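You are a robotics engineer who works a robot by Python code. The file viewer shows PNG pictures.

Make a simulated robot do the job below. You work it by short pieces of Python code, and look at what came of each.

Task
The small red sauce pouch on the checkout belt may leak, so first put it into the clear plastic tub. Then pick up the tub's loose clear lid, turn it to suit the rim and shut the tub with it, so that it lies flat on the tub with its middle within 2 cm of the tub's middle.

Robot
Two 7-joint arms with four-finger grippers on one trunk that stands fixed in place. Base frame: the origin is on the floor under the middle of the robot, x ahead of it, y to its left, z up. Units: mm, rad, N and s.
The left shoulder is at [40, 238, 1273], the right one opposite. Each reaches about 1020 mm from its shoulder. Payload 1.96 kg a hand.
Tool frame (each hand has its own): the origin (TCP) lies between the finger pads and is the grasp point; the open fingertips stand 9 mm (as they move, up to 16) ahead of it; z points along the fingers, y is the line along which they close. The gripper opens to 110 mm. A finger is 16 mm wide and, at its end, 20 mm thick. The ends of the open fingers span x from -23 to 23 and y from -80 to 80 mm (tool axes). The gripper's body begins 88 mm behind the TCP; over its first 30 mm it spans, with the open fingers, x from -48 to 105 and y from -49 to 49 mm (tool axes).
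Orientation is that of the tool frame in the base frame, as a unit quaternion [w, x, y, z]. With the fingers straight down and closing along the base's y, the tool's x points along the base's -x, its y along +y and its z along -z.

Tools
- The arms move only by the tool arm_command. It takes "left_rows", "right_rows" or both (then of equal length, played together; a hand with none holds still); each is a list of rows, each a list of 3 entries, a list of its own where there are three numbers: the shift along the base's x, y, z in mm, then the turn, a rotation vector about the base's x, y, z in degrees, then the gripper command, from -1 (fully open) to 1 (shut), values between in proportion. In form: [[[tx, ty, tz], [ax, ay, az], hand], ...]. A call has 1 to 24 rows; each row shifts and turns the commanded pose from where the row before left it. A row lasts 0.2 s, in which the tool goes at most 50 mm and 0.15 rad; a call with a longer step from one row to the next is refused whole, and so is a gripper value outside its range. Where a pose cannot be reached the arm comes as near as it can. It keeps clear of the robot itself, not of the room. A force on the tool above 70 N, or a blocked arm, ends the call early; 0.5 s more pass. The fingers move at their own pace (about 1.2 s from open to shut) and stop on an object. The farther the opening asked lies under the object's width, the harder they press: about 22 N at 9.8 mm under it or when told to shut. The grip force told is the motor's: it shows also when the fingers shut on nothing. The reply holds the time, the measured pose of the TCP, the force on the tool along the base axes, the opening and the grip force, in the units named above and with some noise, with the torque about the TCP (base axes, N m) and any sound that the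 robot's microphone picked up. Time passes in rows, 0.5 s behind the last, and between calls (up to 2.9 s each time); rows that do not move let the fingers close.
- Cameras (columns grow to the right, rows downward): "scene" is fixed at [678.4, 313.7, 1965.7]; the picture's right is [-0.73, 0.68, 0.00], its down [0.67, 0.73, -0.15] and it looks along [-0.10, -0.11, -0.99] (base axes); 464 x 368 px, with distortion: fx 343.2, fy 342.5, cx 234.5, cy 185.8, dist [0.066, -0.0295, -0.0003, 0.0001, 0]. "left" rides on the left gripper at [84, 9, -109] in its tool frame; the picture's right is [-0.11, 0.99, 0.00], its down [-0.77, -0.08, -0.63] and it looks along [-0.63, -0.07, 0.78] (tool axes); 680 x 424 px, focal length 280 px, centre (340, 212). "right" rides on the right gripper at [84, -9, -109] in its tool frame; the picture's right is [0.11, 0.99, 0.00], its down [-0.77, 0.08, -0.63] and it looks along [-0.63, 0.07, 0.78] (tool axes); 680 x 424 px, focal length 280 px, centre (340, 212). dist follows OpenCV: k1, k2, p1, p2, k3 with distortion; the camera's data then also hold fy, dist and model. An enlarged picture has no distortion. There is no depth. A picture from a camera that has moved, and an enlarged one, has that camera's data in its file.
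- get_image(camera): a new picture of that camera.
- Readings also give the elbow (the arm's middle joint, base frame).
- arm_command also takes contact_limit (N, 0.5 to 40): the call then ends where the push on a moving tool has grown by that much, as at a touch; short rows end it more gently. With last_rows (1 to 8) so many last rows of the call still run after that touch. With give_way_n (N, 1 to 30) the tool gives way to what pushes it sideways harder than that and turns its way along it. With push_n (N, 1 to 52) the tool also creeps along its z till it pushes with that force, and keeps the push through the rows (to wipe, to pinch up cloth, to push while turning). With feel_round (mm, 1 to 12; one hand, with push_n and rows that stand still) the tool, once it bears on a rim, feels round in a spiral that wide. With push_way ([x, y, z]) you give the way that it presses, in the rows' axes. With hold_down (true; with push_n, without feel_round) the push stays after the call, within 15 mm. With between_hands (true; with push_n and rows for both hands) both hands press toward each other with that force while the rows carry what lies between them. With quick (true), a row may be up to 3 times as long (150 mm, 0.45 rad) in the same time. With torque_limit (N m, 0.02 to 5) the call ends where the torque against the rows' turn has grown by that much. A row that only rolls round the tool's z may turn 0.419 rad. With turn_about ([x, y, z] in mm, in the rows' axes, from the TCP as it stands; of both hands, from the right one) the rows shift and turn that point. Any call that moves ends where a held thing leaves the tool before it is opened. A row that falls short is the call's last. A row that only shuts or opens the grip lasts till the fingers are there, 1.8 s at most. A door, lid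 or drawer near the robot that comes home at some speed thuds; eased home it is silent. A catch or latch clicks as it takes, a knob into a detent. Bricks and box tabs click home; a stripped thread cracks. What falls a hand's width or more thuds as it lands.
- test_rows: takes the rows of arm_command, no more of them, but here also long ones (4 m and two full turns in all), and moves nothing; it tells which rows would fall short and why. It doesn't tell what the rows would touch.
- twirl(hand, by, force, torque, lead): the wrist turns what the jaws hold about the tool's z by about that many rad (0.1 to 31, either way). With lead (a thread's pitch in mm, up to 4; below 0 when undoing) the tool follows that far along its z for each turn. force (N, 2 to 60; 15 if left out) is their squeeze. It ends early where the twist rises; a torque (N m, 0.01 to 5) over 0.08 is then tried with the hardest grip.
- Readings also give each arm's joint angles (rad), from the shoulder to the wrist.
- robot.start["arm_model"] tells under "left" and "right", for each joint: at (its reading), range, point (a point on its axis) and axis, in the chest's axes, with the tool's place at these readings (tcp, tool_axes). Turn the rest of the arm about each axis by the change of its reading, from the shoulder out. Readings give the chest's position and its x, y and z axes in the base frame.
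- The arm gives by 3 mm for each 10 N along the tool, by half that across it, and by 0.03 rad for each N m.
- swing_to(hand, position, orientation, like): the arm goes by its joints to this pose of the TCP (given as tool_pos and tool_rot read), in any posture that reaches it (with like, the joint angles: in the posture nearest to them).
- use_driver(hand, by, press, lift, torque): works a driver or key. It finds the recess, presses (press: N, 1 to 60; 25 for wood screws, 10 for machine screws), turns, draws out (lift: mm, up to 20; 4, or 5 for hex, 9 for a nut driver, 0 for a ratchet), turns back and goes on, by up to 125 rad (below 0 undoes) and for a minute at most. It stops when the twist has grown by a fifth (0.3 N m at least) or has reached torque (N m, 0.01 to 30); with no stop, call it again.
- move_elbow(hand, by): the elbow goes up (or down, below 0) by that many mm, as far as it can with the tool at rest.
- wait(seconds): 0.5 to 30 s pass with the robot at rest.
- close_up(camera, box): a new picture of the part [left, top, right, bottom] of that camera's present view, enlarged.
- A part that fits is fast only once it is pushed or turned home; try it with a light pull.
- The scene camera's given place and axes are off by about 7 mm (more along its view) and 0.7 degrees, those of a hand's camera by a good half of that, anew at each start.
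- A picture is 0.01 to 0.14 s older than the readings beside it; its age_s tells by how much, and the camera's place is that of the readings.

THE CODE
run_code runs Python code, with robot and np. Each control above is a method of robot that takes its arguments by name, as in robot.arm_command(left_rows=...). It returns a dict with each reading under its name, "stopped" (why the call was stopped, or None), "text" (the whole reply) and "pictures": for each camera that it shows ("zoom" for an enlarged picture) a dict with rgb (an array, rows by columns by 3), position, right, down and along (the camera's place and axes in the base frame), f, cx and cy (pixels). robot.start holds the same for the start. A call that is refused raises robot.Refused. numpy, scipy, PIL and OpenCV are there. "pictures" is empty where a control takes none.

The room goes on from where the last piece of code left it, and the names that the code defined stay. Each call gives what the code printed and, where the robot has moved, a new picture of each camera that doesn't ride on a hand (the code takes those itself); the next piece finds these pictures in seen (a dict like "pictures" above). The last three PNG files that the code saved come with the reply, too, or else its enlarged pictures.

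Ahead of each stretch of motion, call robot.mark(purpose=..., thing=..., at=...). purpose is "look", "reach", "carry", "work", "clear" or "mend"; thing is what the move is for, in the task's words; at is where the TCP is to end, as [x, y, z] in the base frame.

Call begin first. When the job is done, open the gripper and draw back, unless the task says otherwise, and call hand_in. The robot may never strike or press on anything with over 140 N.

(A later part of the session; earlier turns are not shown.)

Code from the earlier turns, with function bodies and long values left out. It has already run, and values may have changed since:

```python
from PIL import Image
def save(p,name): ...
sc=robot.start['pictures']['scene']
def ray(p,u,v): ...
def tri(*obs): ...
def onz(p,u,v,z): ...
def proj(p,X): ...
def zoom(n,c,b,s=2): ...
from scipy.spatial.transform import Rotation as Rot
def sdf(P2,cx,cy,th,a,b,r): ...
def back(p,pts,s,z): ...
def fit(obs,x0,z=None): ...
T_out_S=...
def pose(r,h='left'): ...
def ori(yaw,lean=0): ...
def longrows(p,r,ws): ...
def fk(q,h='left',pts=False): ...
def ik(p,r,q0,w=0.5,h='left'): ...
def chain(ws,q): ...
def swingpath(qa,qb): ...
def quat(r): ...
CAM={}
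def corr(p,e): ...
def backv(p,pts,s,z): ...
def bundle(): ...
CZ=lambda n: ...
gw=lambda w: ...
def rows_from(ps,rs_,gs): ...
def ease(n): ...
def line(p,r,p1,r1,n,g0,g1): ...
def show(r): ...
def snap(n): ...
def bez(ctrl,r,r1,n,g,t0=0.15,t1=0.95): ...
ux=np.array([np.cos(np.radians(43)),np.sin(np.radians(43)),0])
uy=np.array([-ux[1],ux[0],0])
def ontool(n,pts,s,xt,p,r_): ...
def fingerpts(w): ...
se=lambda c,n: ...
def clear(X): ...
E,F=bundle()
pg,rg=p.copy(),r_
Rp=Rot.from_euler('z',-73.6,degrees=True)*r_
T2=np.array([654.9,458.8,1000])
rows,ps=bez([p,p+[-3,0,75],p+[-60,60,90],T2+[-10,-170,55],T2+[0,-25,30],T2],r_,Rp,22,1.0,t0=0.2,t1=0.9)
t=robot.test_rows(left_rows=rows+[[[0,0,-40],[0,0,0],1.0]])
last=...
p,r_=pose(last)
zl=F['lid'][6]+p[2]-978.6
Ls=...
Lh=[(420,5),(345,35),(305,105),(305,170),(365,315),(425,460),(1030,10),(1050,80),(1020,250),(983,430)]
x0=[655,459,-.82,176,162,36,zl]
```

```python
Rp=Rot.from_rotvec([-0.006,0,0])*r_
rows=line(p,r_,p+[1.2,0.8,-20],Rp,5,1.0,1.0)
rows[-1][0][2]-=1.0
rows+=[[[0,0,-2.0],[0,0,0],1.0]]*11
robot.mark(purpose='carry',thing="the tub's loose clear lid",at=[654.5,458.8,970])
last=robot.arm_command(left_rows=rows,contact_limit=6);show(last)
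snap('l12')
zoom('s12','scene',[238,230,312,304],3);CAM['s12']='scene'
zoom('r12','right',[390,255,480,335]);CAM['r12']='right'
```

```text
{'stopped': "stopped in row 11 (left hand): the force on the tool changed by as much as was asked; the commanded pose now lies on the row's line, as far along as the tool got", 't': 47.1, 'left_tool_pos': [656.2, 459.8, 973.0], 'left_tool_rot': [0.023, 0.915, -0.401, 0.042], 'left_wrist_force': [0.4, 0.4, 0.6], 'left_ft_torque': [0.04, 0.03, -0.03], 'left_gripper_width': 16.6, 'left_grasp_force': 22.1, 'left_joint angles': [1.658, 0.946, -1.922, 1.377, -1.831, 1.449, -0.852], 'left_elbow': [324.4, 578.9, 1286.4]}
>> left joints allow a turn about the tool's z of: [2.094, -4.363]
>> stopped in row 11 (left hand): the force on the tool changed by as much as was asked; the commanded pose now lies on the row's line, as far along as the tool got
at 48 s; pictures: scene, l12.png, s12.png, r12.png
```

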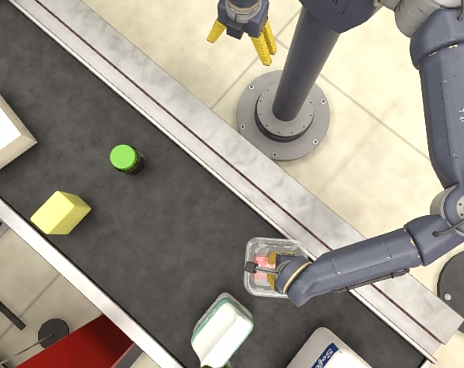

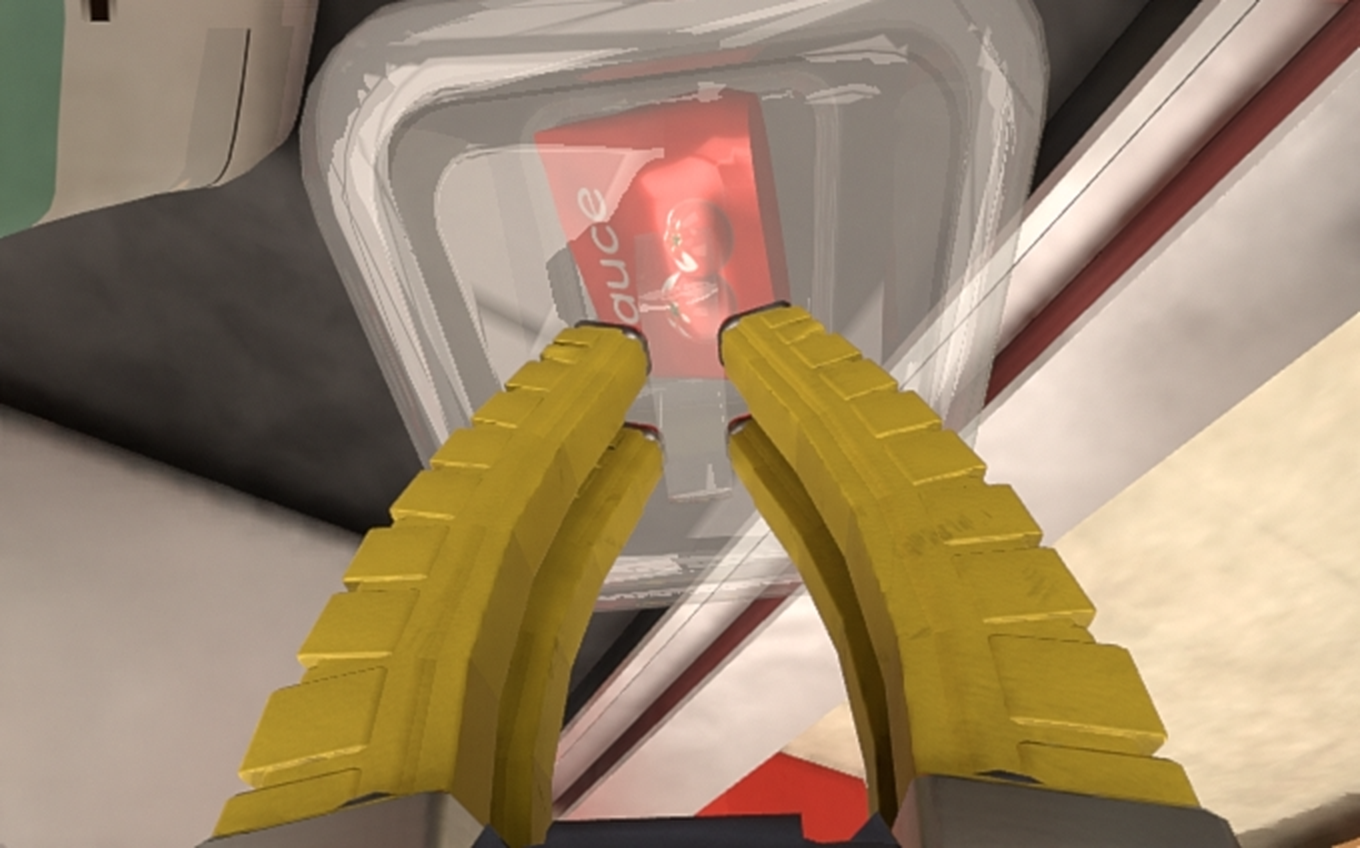

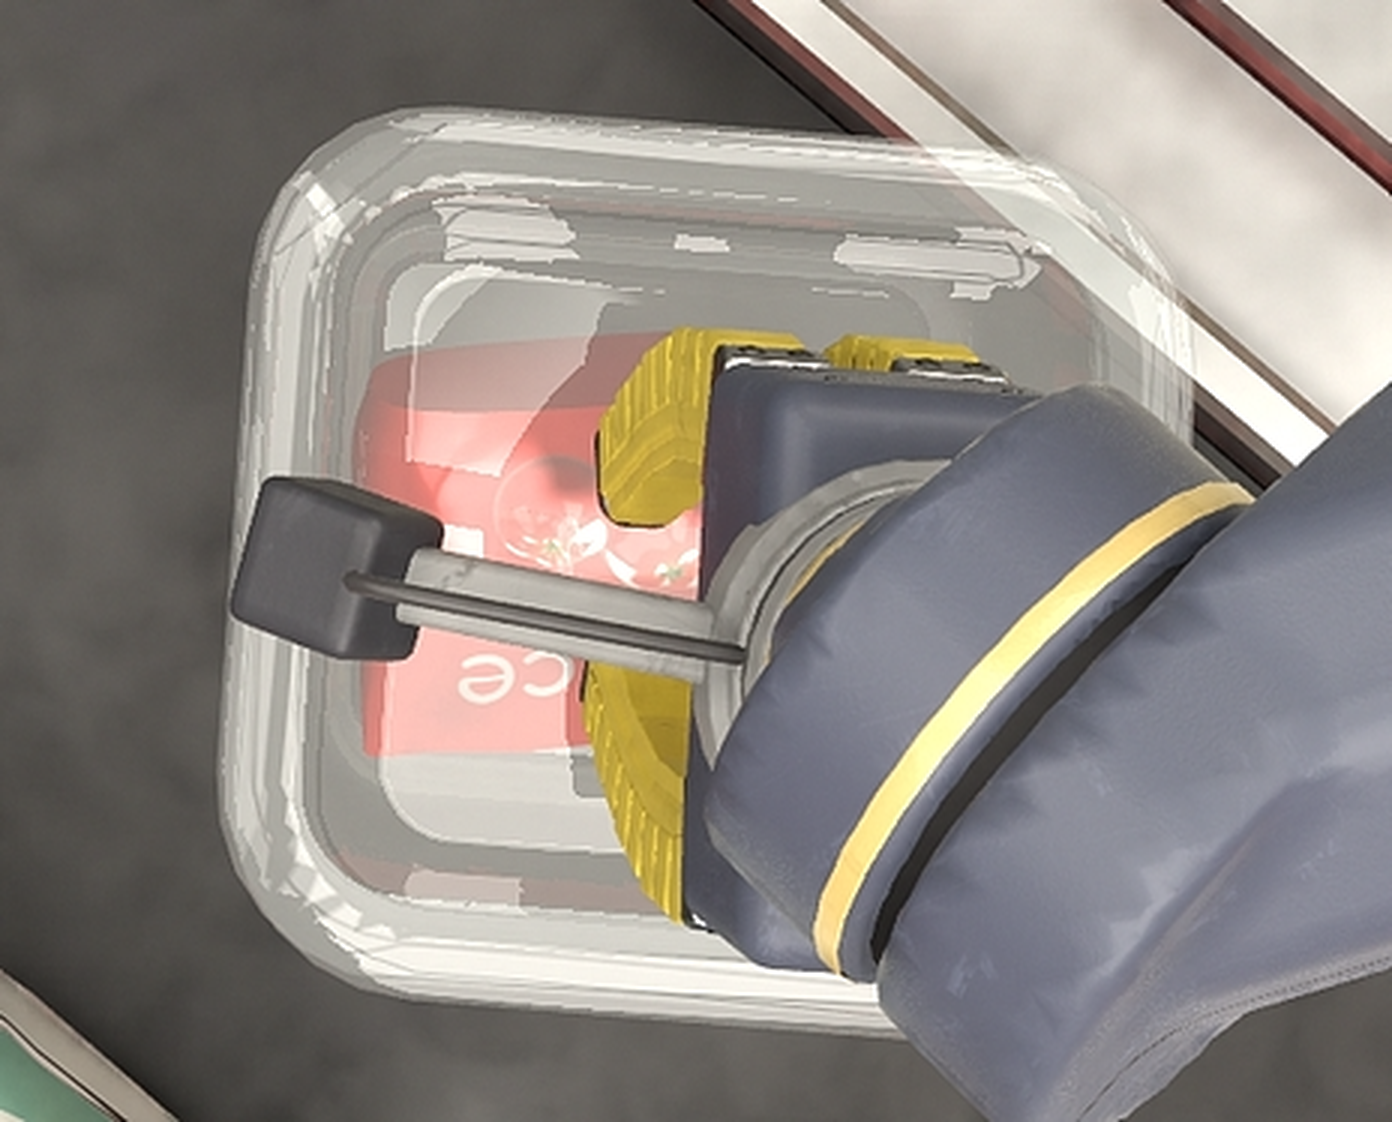

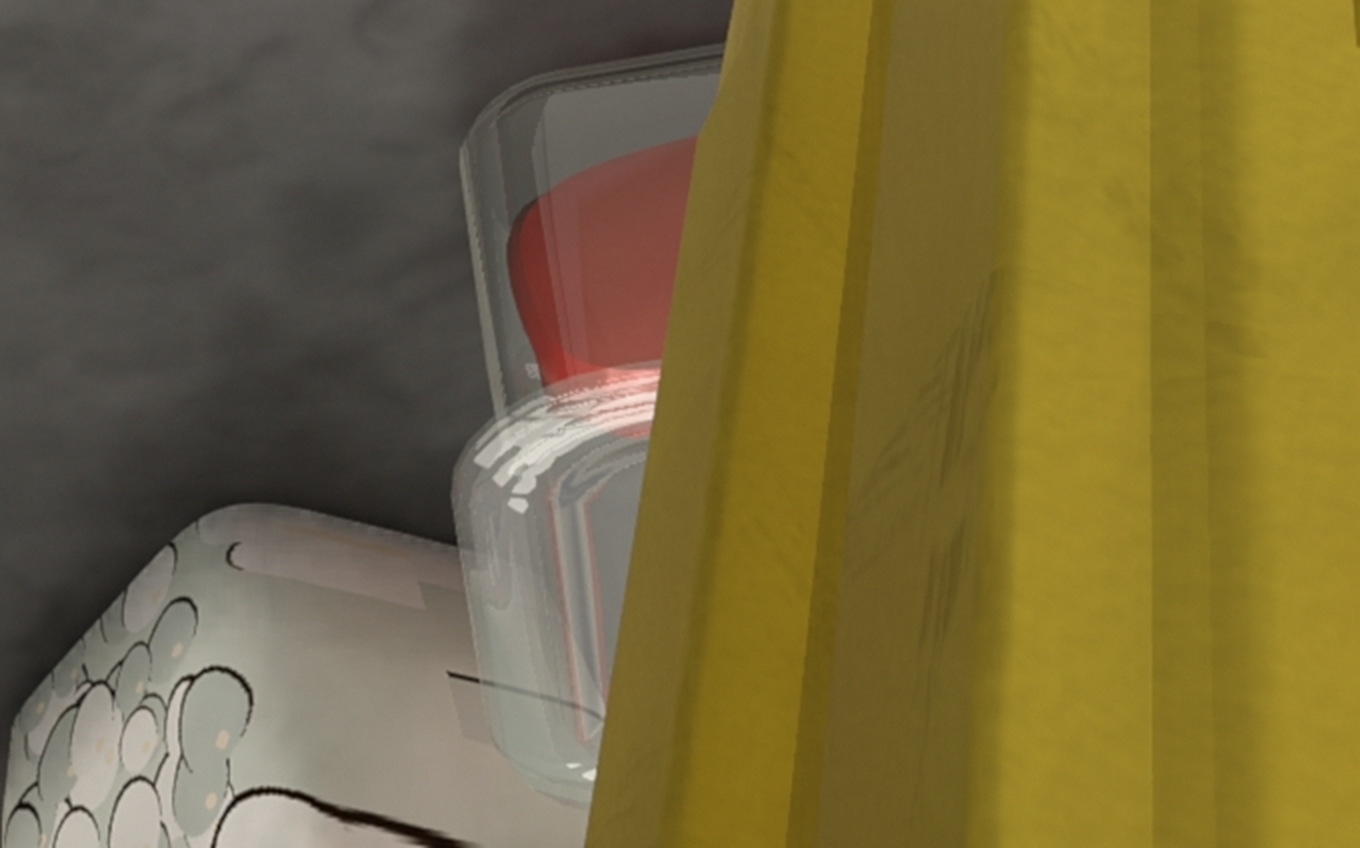

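```python
ring8=[(520,84),(680,62),(820,47),(880,60),(905,110),(898,210),(888,300),(480,100),(458,145),(475,240),(500,335)]
ring9=[(470,99),(680,71),(860,45),(935,58),(968,115),(955,250),(938,360),(415,122),(391,185),(420,285),(460,390)]
x0=[764,-82,.46,140,127,20,964]
print(fit([(CZ('l8'),ring8,2),(CZ('l9'),ring9,2)],x0))
for z in (960,964,967): print(z,fit([(CZ('l8'),ring8,2)],x0,z),fit([(CZ('l9'),ring9,2)],x0,z))
zoom('l12a','left',[140,0,300,130]);CAM['l12a']='left'
zoom('l12b','left',[400,0,560,130]);CAM['l12b']='left'
zoom('l12c','left',[280,240,420,320]);CAM['l12c']='left'
```

```text
(array([784.5, -71.5,  26.3,  98. , 132.1,  24. , 962.4]), np.float64(0.4))
960 (array([784. , -71.3,  26. ,  98.9, 134. ,  24.8]), np.float64(0.42)) (array([784.8, -71.5,  26.6,  97.4, 134.3,  24. ]), np.float64(0.15))
964 (array([784.9, -71.1,  26. ,  97.1, 131.1,  24.3]), np.float64(0.41)) (array([786.2, -71. ,  26.6,  94.6, 130.4,  23.3]), np.float64(0.14))
967 (array([785.8, -70.7,  26. ,  95.1, 128.9,  23.8]), np.float64(0.4)) (array([787.3, -70.6,  26.6,  92.5, 127.5,  22.8]), np.float64(0.14))
at 48 s; pictures: l12a.png, l12b.png, l12c.png
```

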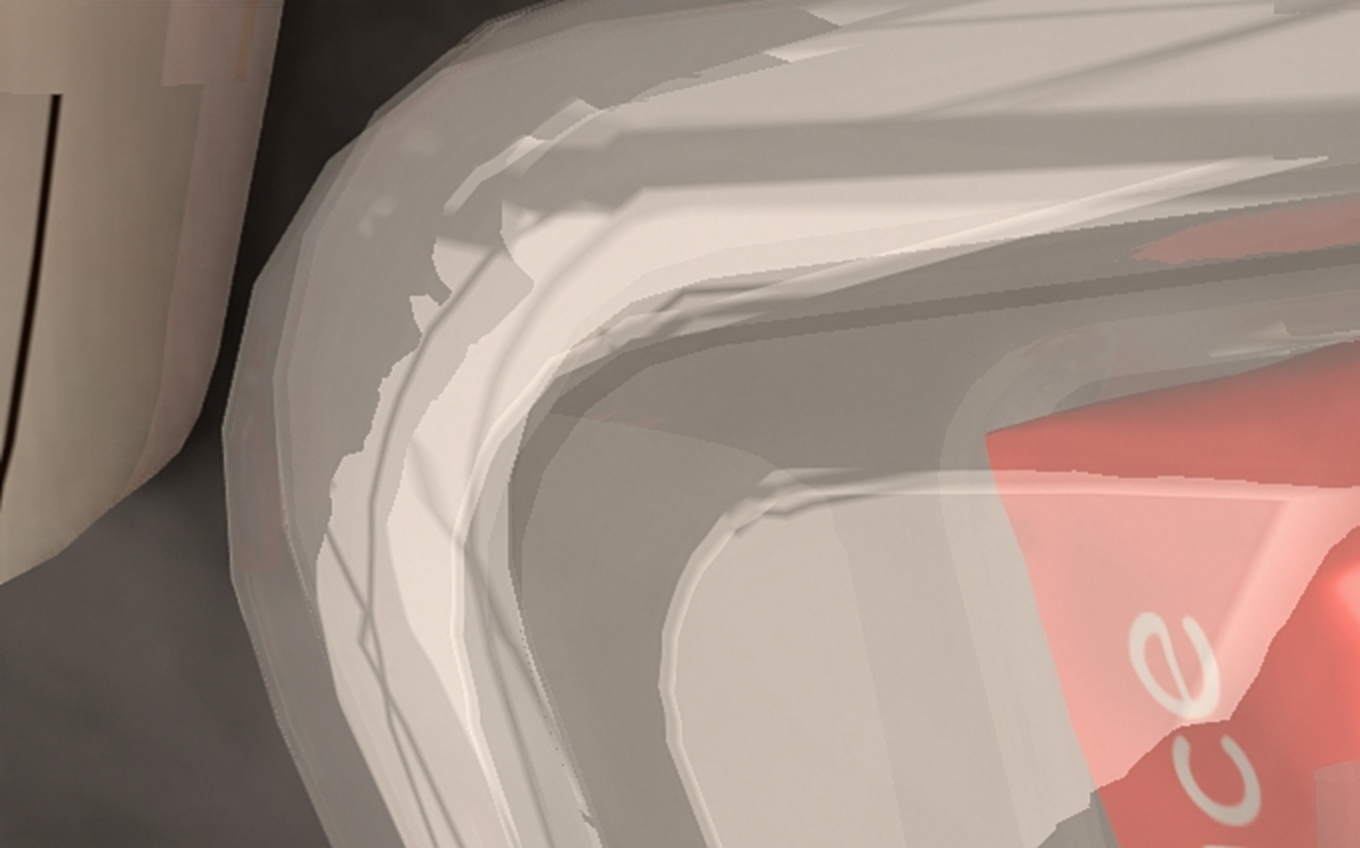

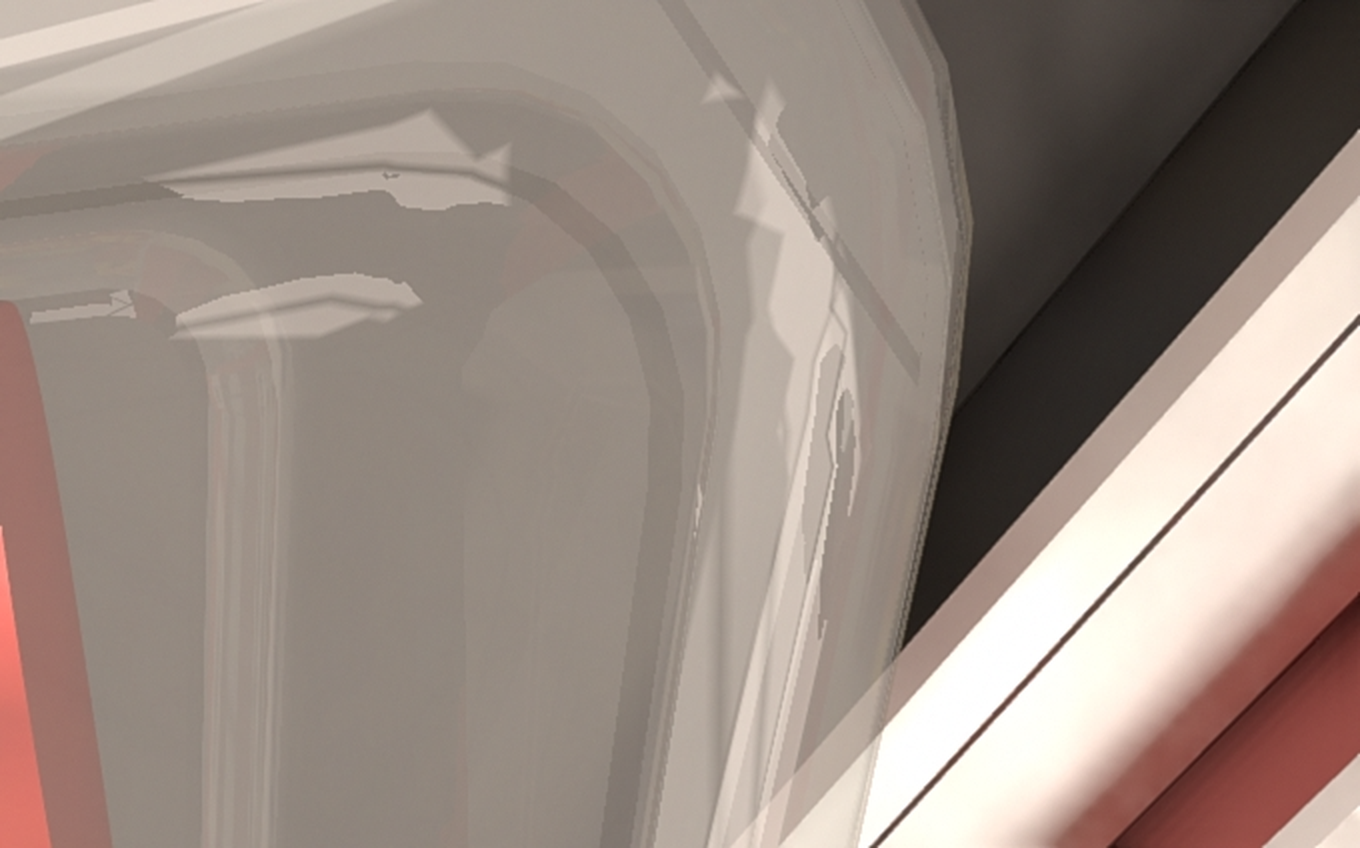

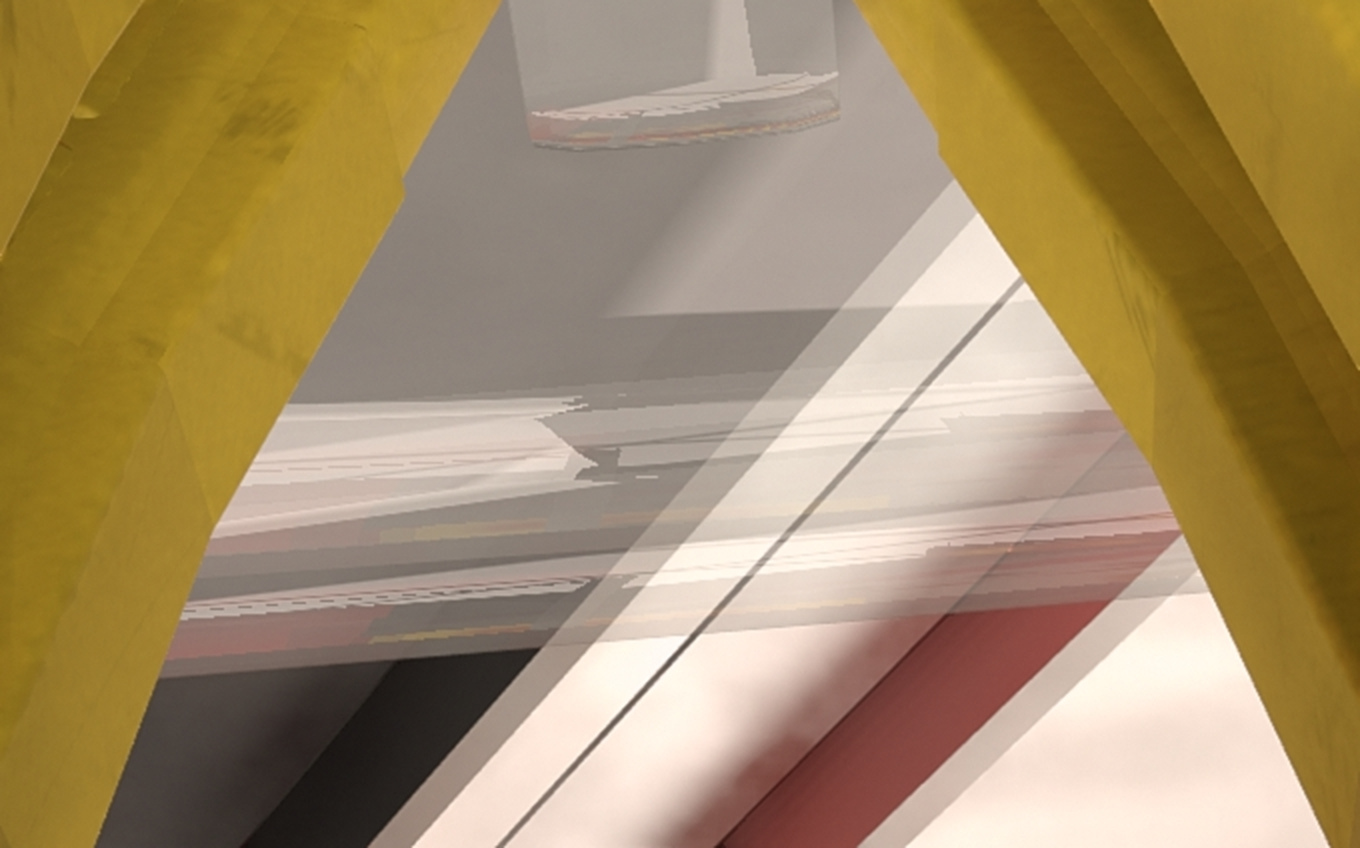

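```python
d=-3.2*uy-2.2*ux
rows=[[[d[0]*.3,d[1]*.3,0.8],[0,0,0],1.0],[[d[0]*.45,d[1]*.45,0],[0,0,0],1.0],[[d[0]*.25,d[1]*.25,-0.5],[0,0,0],1.0]]+[[[0,0,-1.5],[0,0,0],1.0]]*9
robot.mark(purpose='work',thing="the tub's loose clear lid",at=[656,456,969])
last=robot.arm_command(left_rows=rows,contact_limit=9);show(last)
snap('l13')
zoom('s13','scene',[238,230,312,304],3);CAM['s13']='scene'
zoom('r13','right',[390,255,480,335]);CAM['r13']='right'
```

```text
{'stopped': "stopped in row 10 (left hand): the force on the tool changed by as much as was asked; the commanded pose now lies on the row's line, as far along as the tool got", 't': 50.8, 'left_tool_pos': [656.9, 455.8, 970.6], 'left_tool_rot': [0.024, 0.915, -0.401, 0.043], 'left_wrist_force': [0.2, -0.1, 2.1], 'left_ft_torque': [0.01, -0.03, 0.0], 'left_gripper_width': 16.4, 'left_grasp_force': 22.6, 'left_joint angles': [1.651, 0.941, -1.918, 1.379, -1.833, 1.443, -0.841], 'left_elbow': [327.8, 578.3, 1285.6]}
>> left joints allow a turn about the tool's z of: [2.094, -3.84]
>> stopped in row 10 (left hand): the force on the tool changed by as much as was asked; the commanded pose now lies on the row's line, as far along as the tool got
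at 51 s; pictures: scene, l13.png, s13.png, r13.png
```

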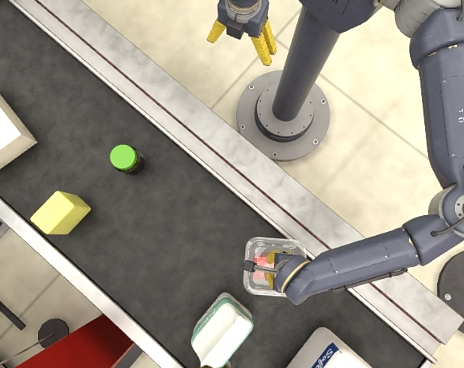

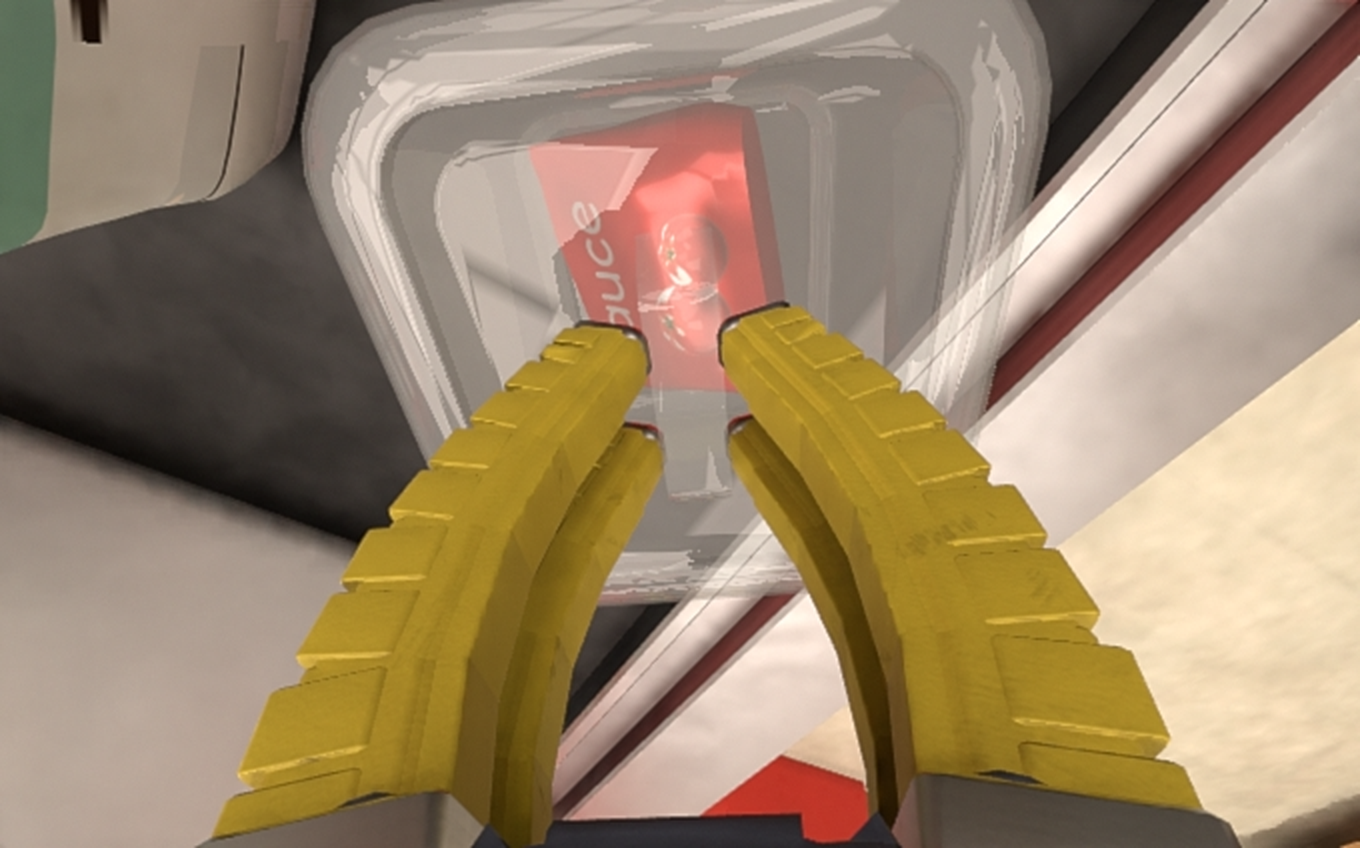

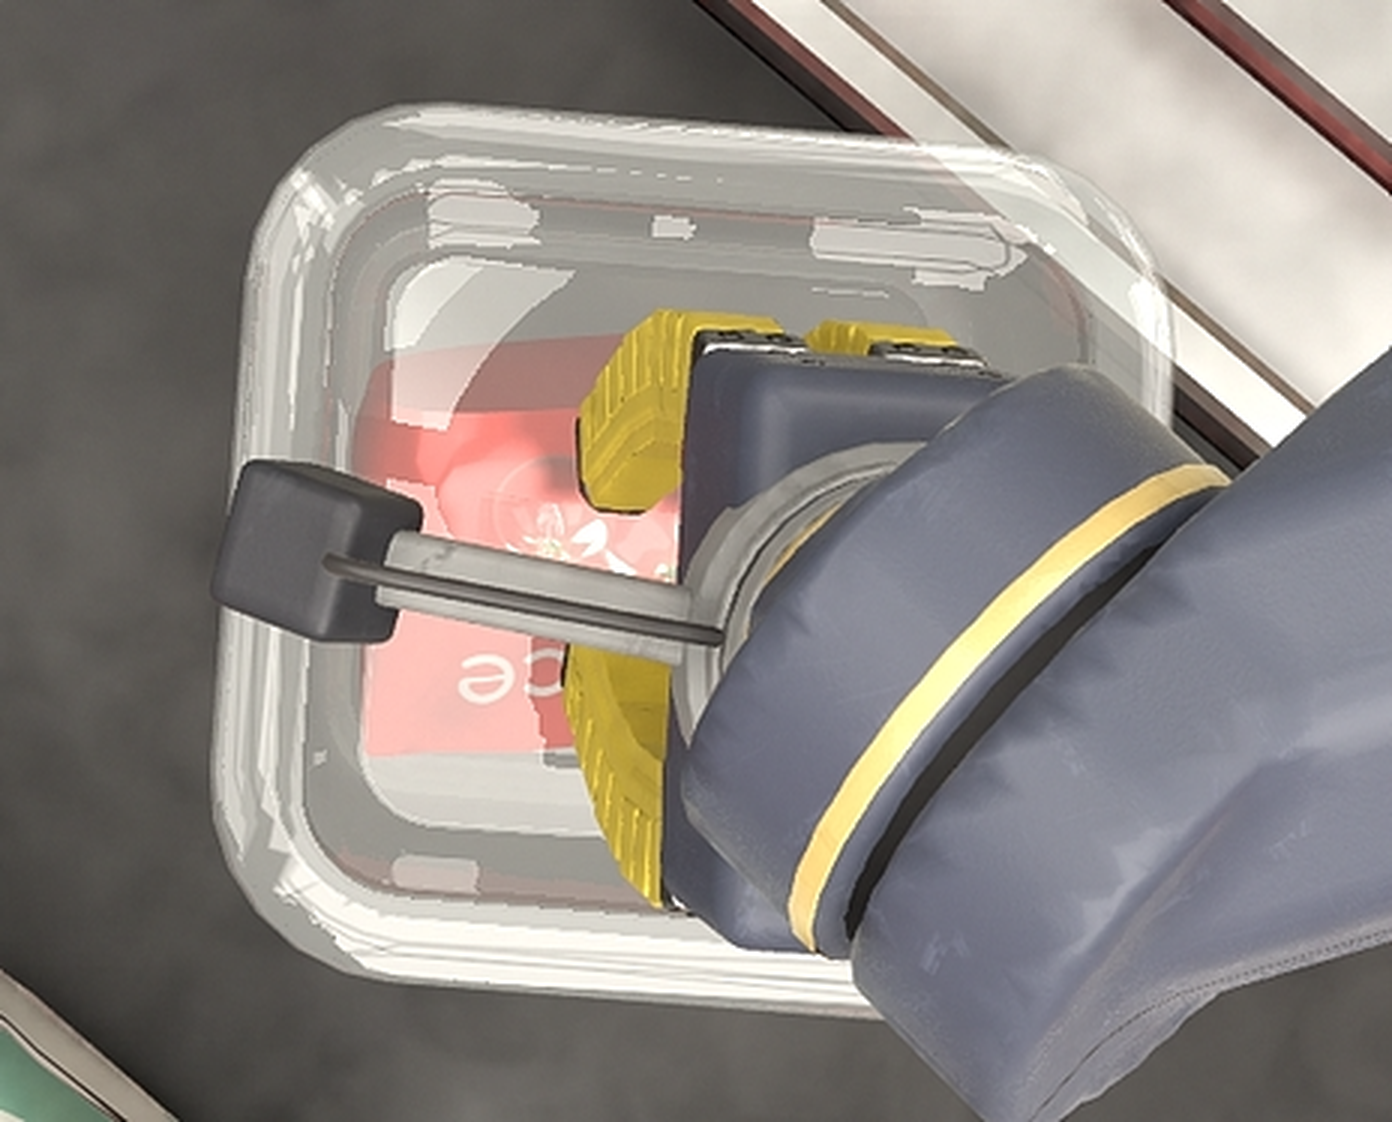

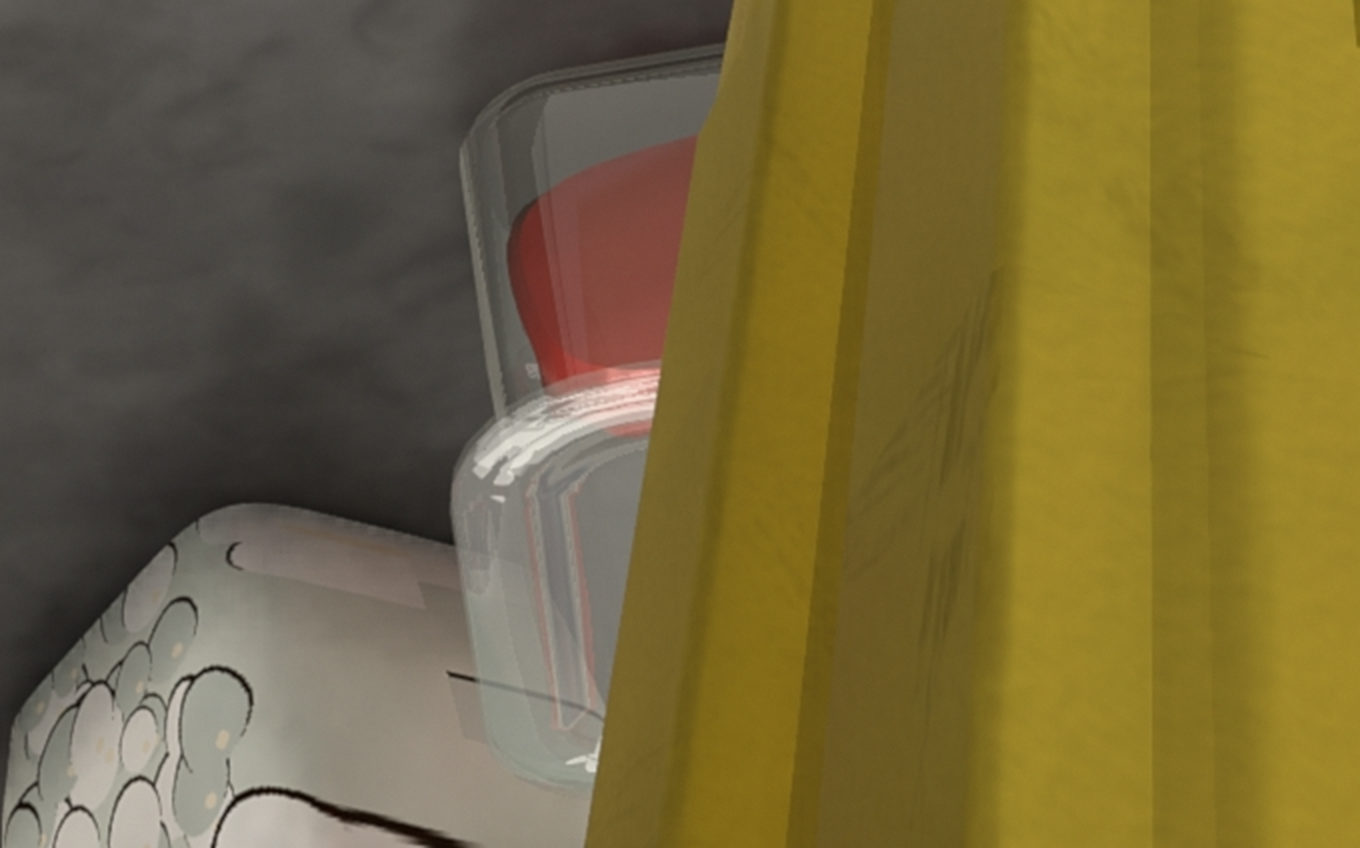

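```python
p,r_=pose(last)
W=np.array([520,450,1130.])
gs=[gw(32)]*3+[-1.0]*10
rows,ps=bez([p,p+[0,0,90],W+[60,0,-15],W],r_,r_,12,gs)
rows=[[[0,0,0],[0,0,0],gw(32)]]+rows
t=robot.test_rows(left_rows=rows);print(t['text'])
if 'fall short' not in t['text']:
    robot.mark(purpose='clear',thing="the tub's loose clear lid",at=W.tolist())
    last=robot.arm_command(left_rows=rows);show(last)
    snap('l14')
    zoom('s14','scene',[238,230,312,304],3);CAM['s14']='scene'
    zoom('r14','right',[390,255,480,335]);CAM['r14']='right'
```

```text
every row is in reach
{'stopped': None, 't': 54.4, 'left_tool_pos': [518.2, 450.4, 1129.3], 'left_tool_rot': [0.02, 0.914, -0.402, 0.046], 'left_wrist_force': [0.1, -1.2, 0.1], 'left_ft_torque': [-0.01, 0.01, 0.01], 'left_gripper_width': 109.9, 'left_grasp_force': 0.0, 'left_joint angles': [2.019, 1.223, -1.918, 1.881, -1.955, 1.813, -0.761], 'left_elbow': [208.0, 644.3, 1340.2]}
>> left joints allow a turn about the tool's z of: [2.269, -3.84]
at 54 s; pictures: scene, l14.png, s14.png, r14.png
```

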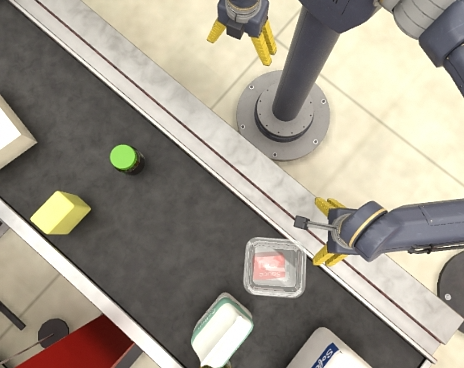

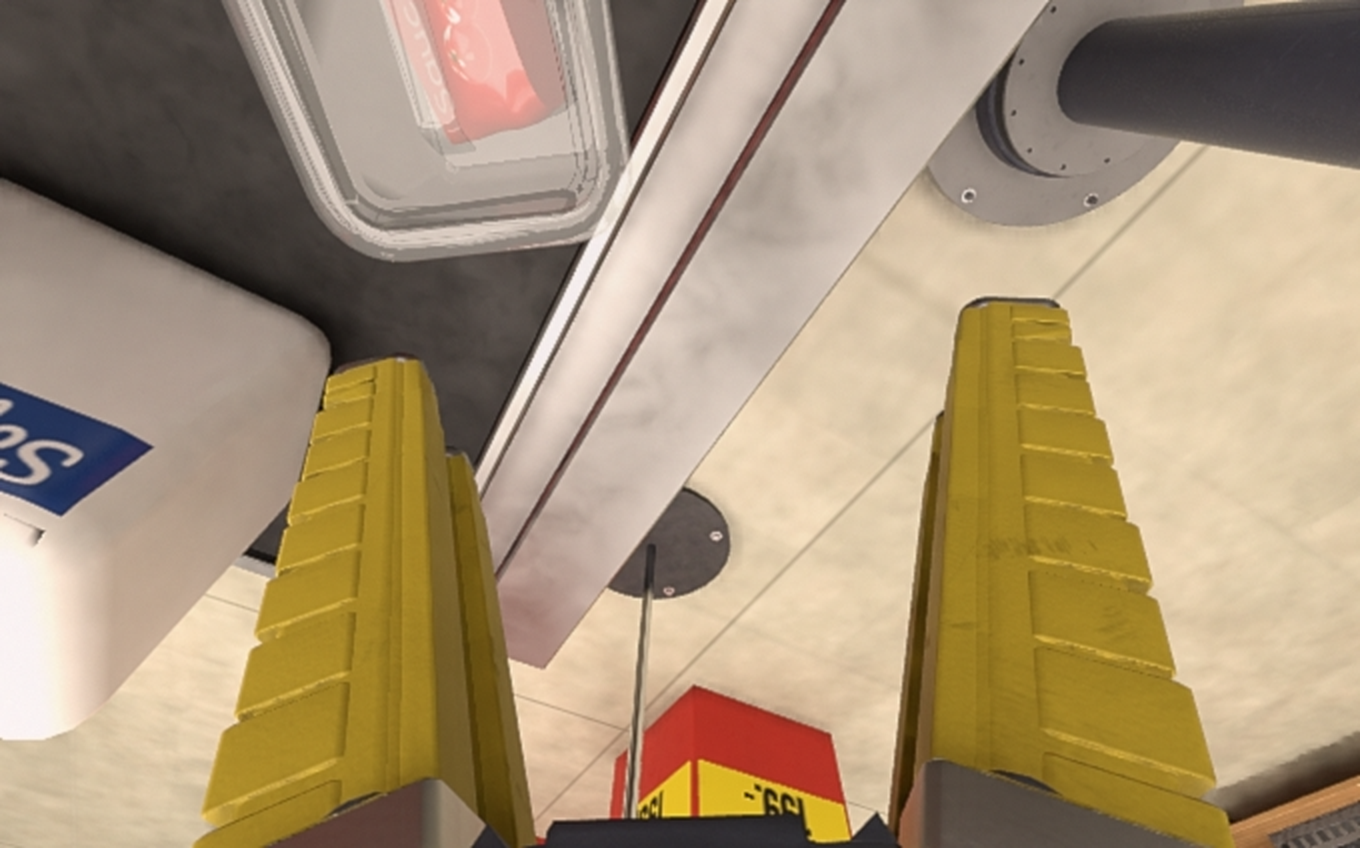

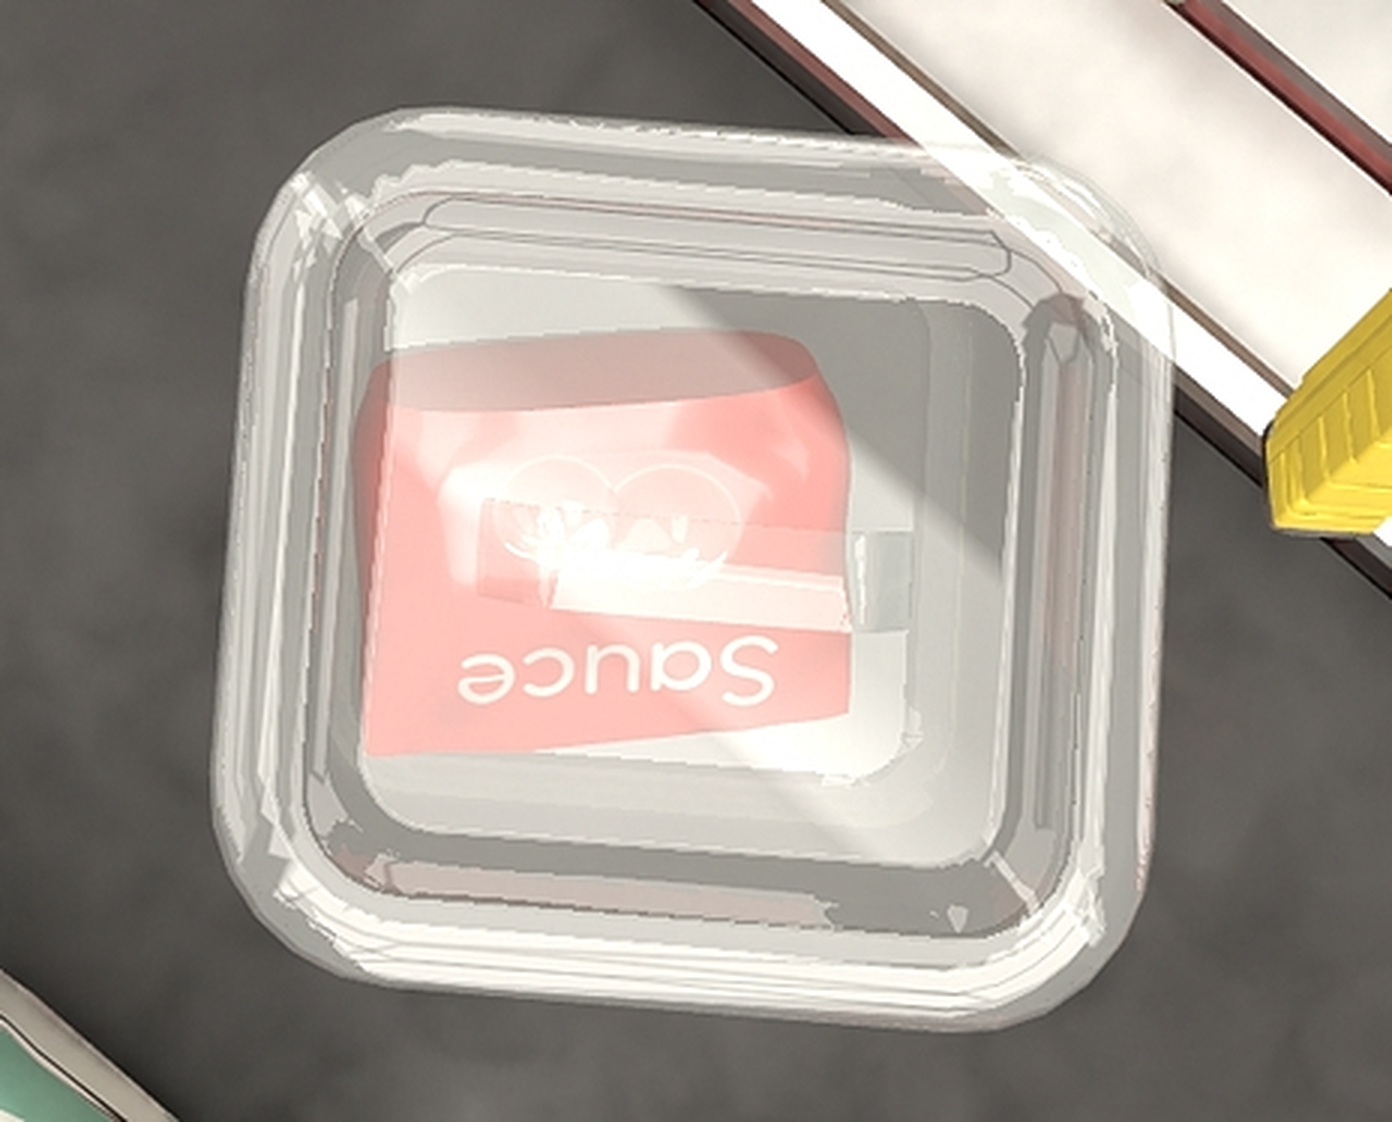

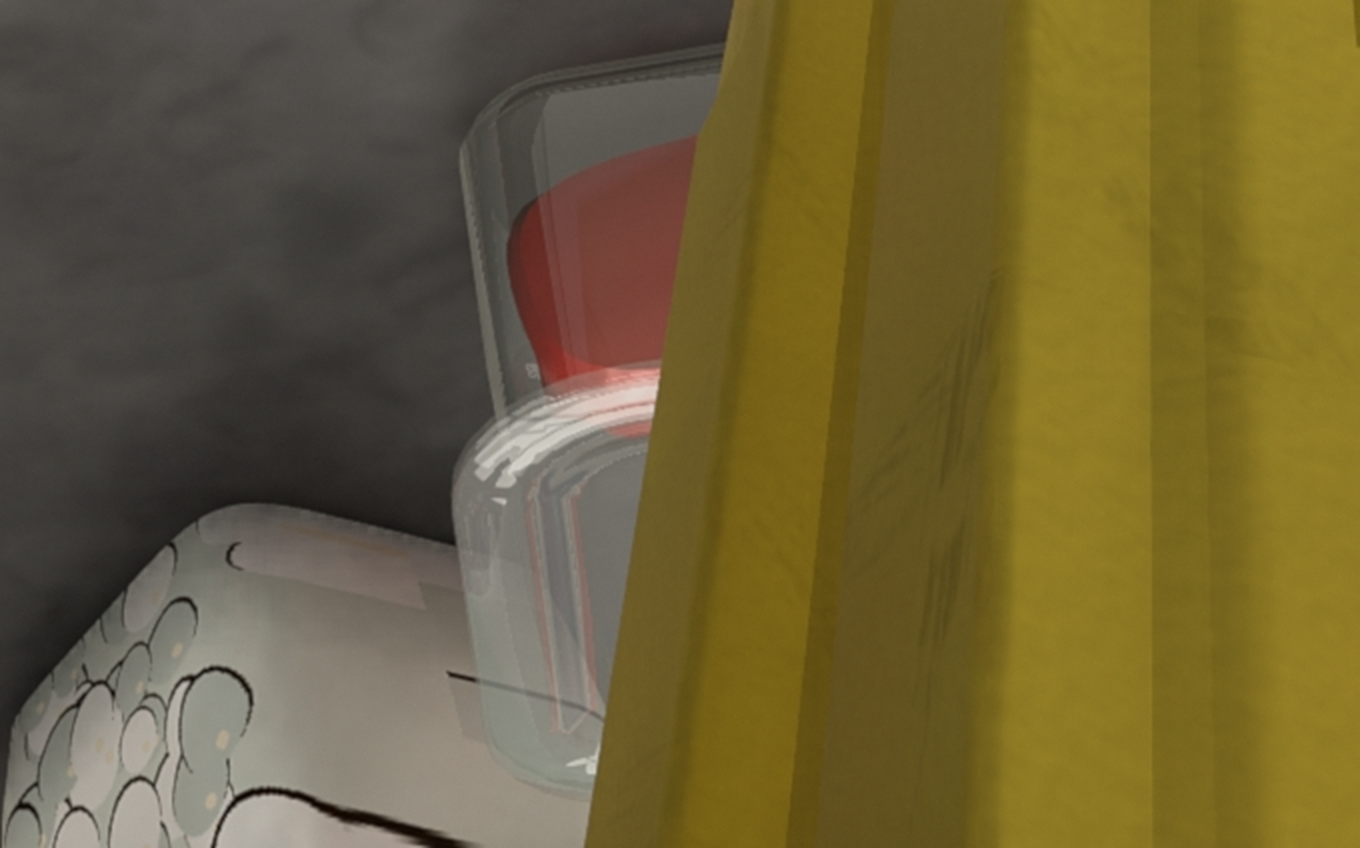

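```python
Ls=[(450,107),(650,121),(850,136),(1168,420),(1158,620),(1146,820),(1090,985),(970,1033),(700,1011),(400,988),(265,926),(211,790),(226,550),(245,280),(300,163)]
x0=[655,459,-.82,176,162,36,958.5]
print('lid',fit([(CZ('s14'),Ls,3)],x0,958.5));print('tub',fit([(CZ('tub8'),T_out_S,3)],x0,F['rim_out'][6]))
zoom('l14a','left',[105,0,325,137])
now=robot.get_image(camera='scene')['pictures']['scene']['rgb']
Image.fromarray(np.hstack([sc['rgb'],now])).resize((1392,552),Image.LANCZOS).save('cmp.png')
```

```text
lid (array([656.4, 458.4, -47.4, 175.1, 162.5,  35.4]), np.float64(0.28))
tub (array([654.9, 458.8, -47.1, 175.5, 161.8,  36.3]), np.float64(0.18))
at 54 s; pictures: l14a.png, cmp.png
```

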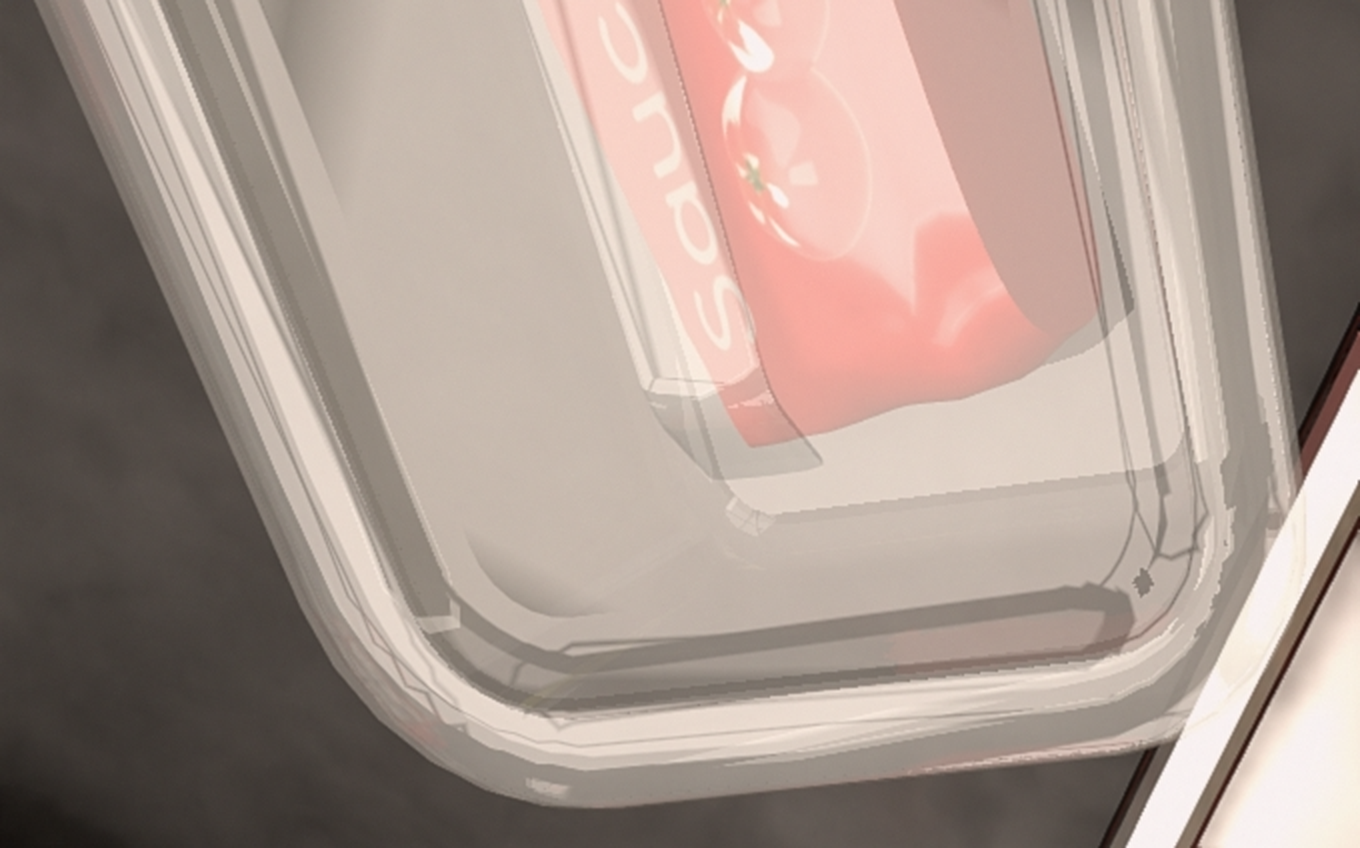

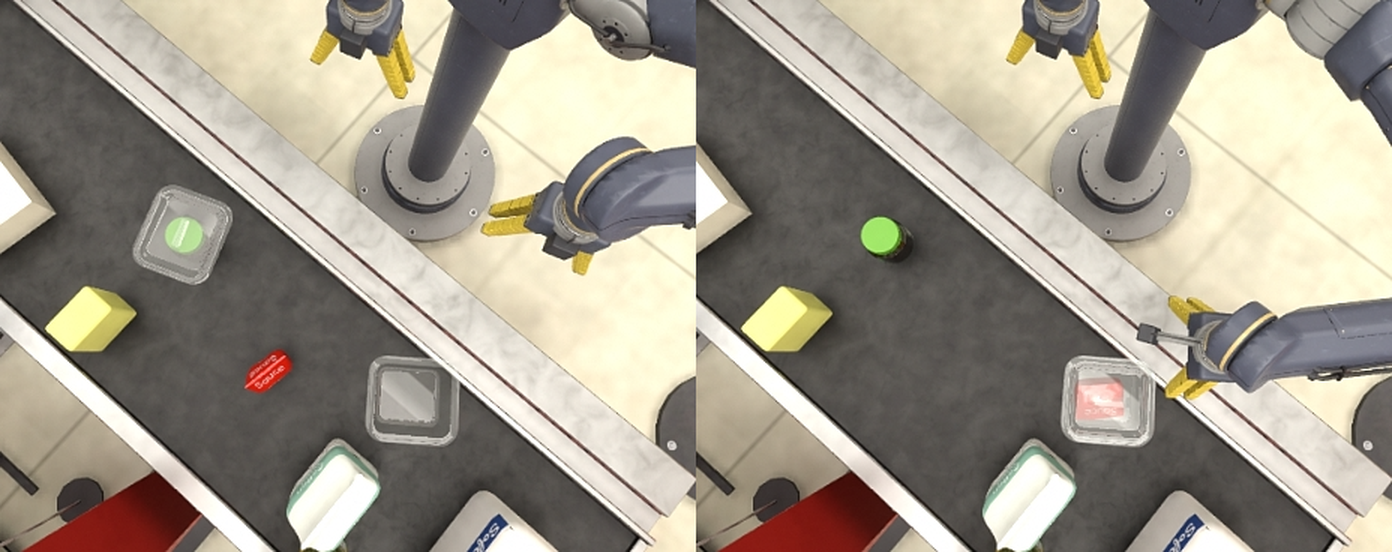

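Request:
hand_in()

```text
Handed in.
```

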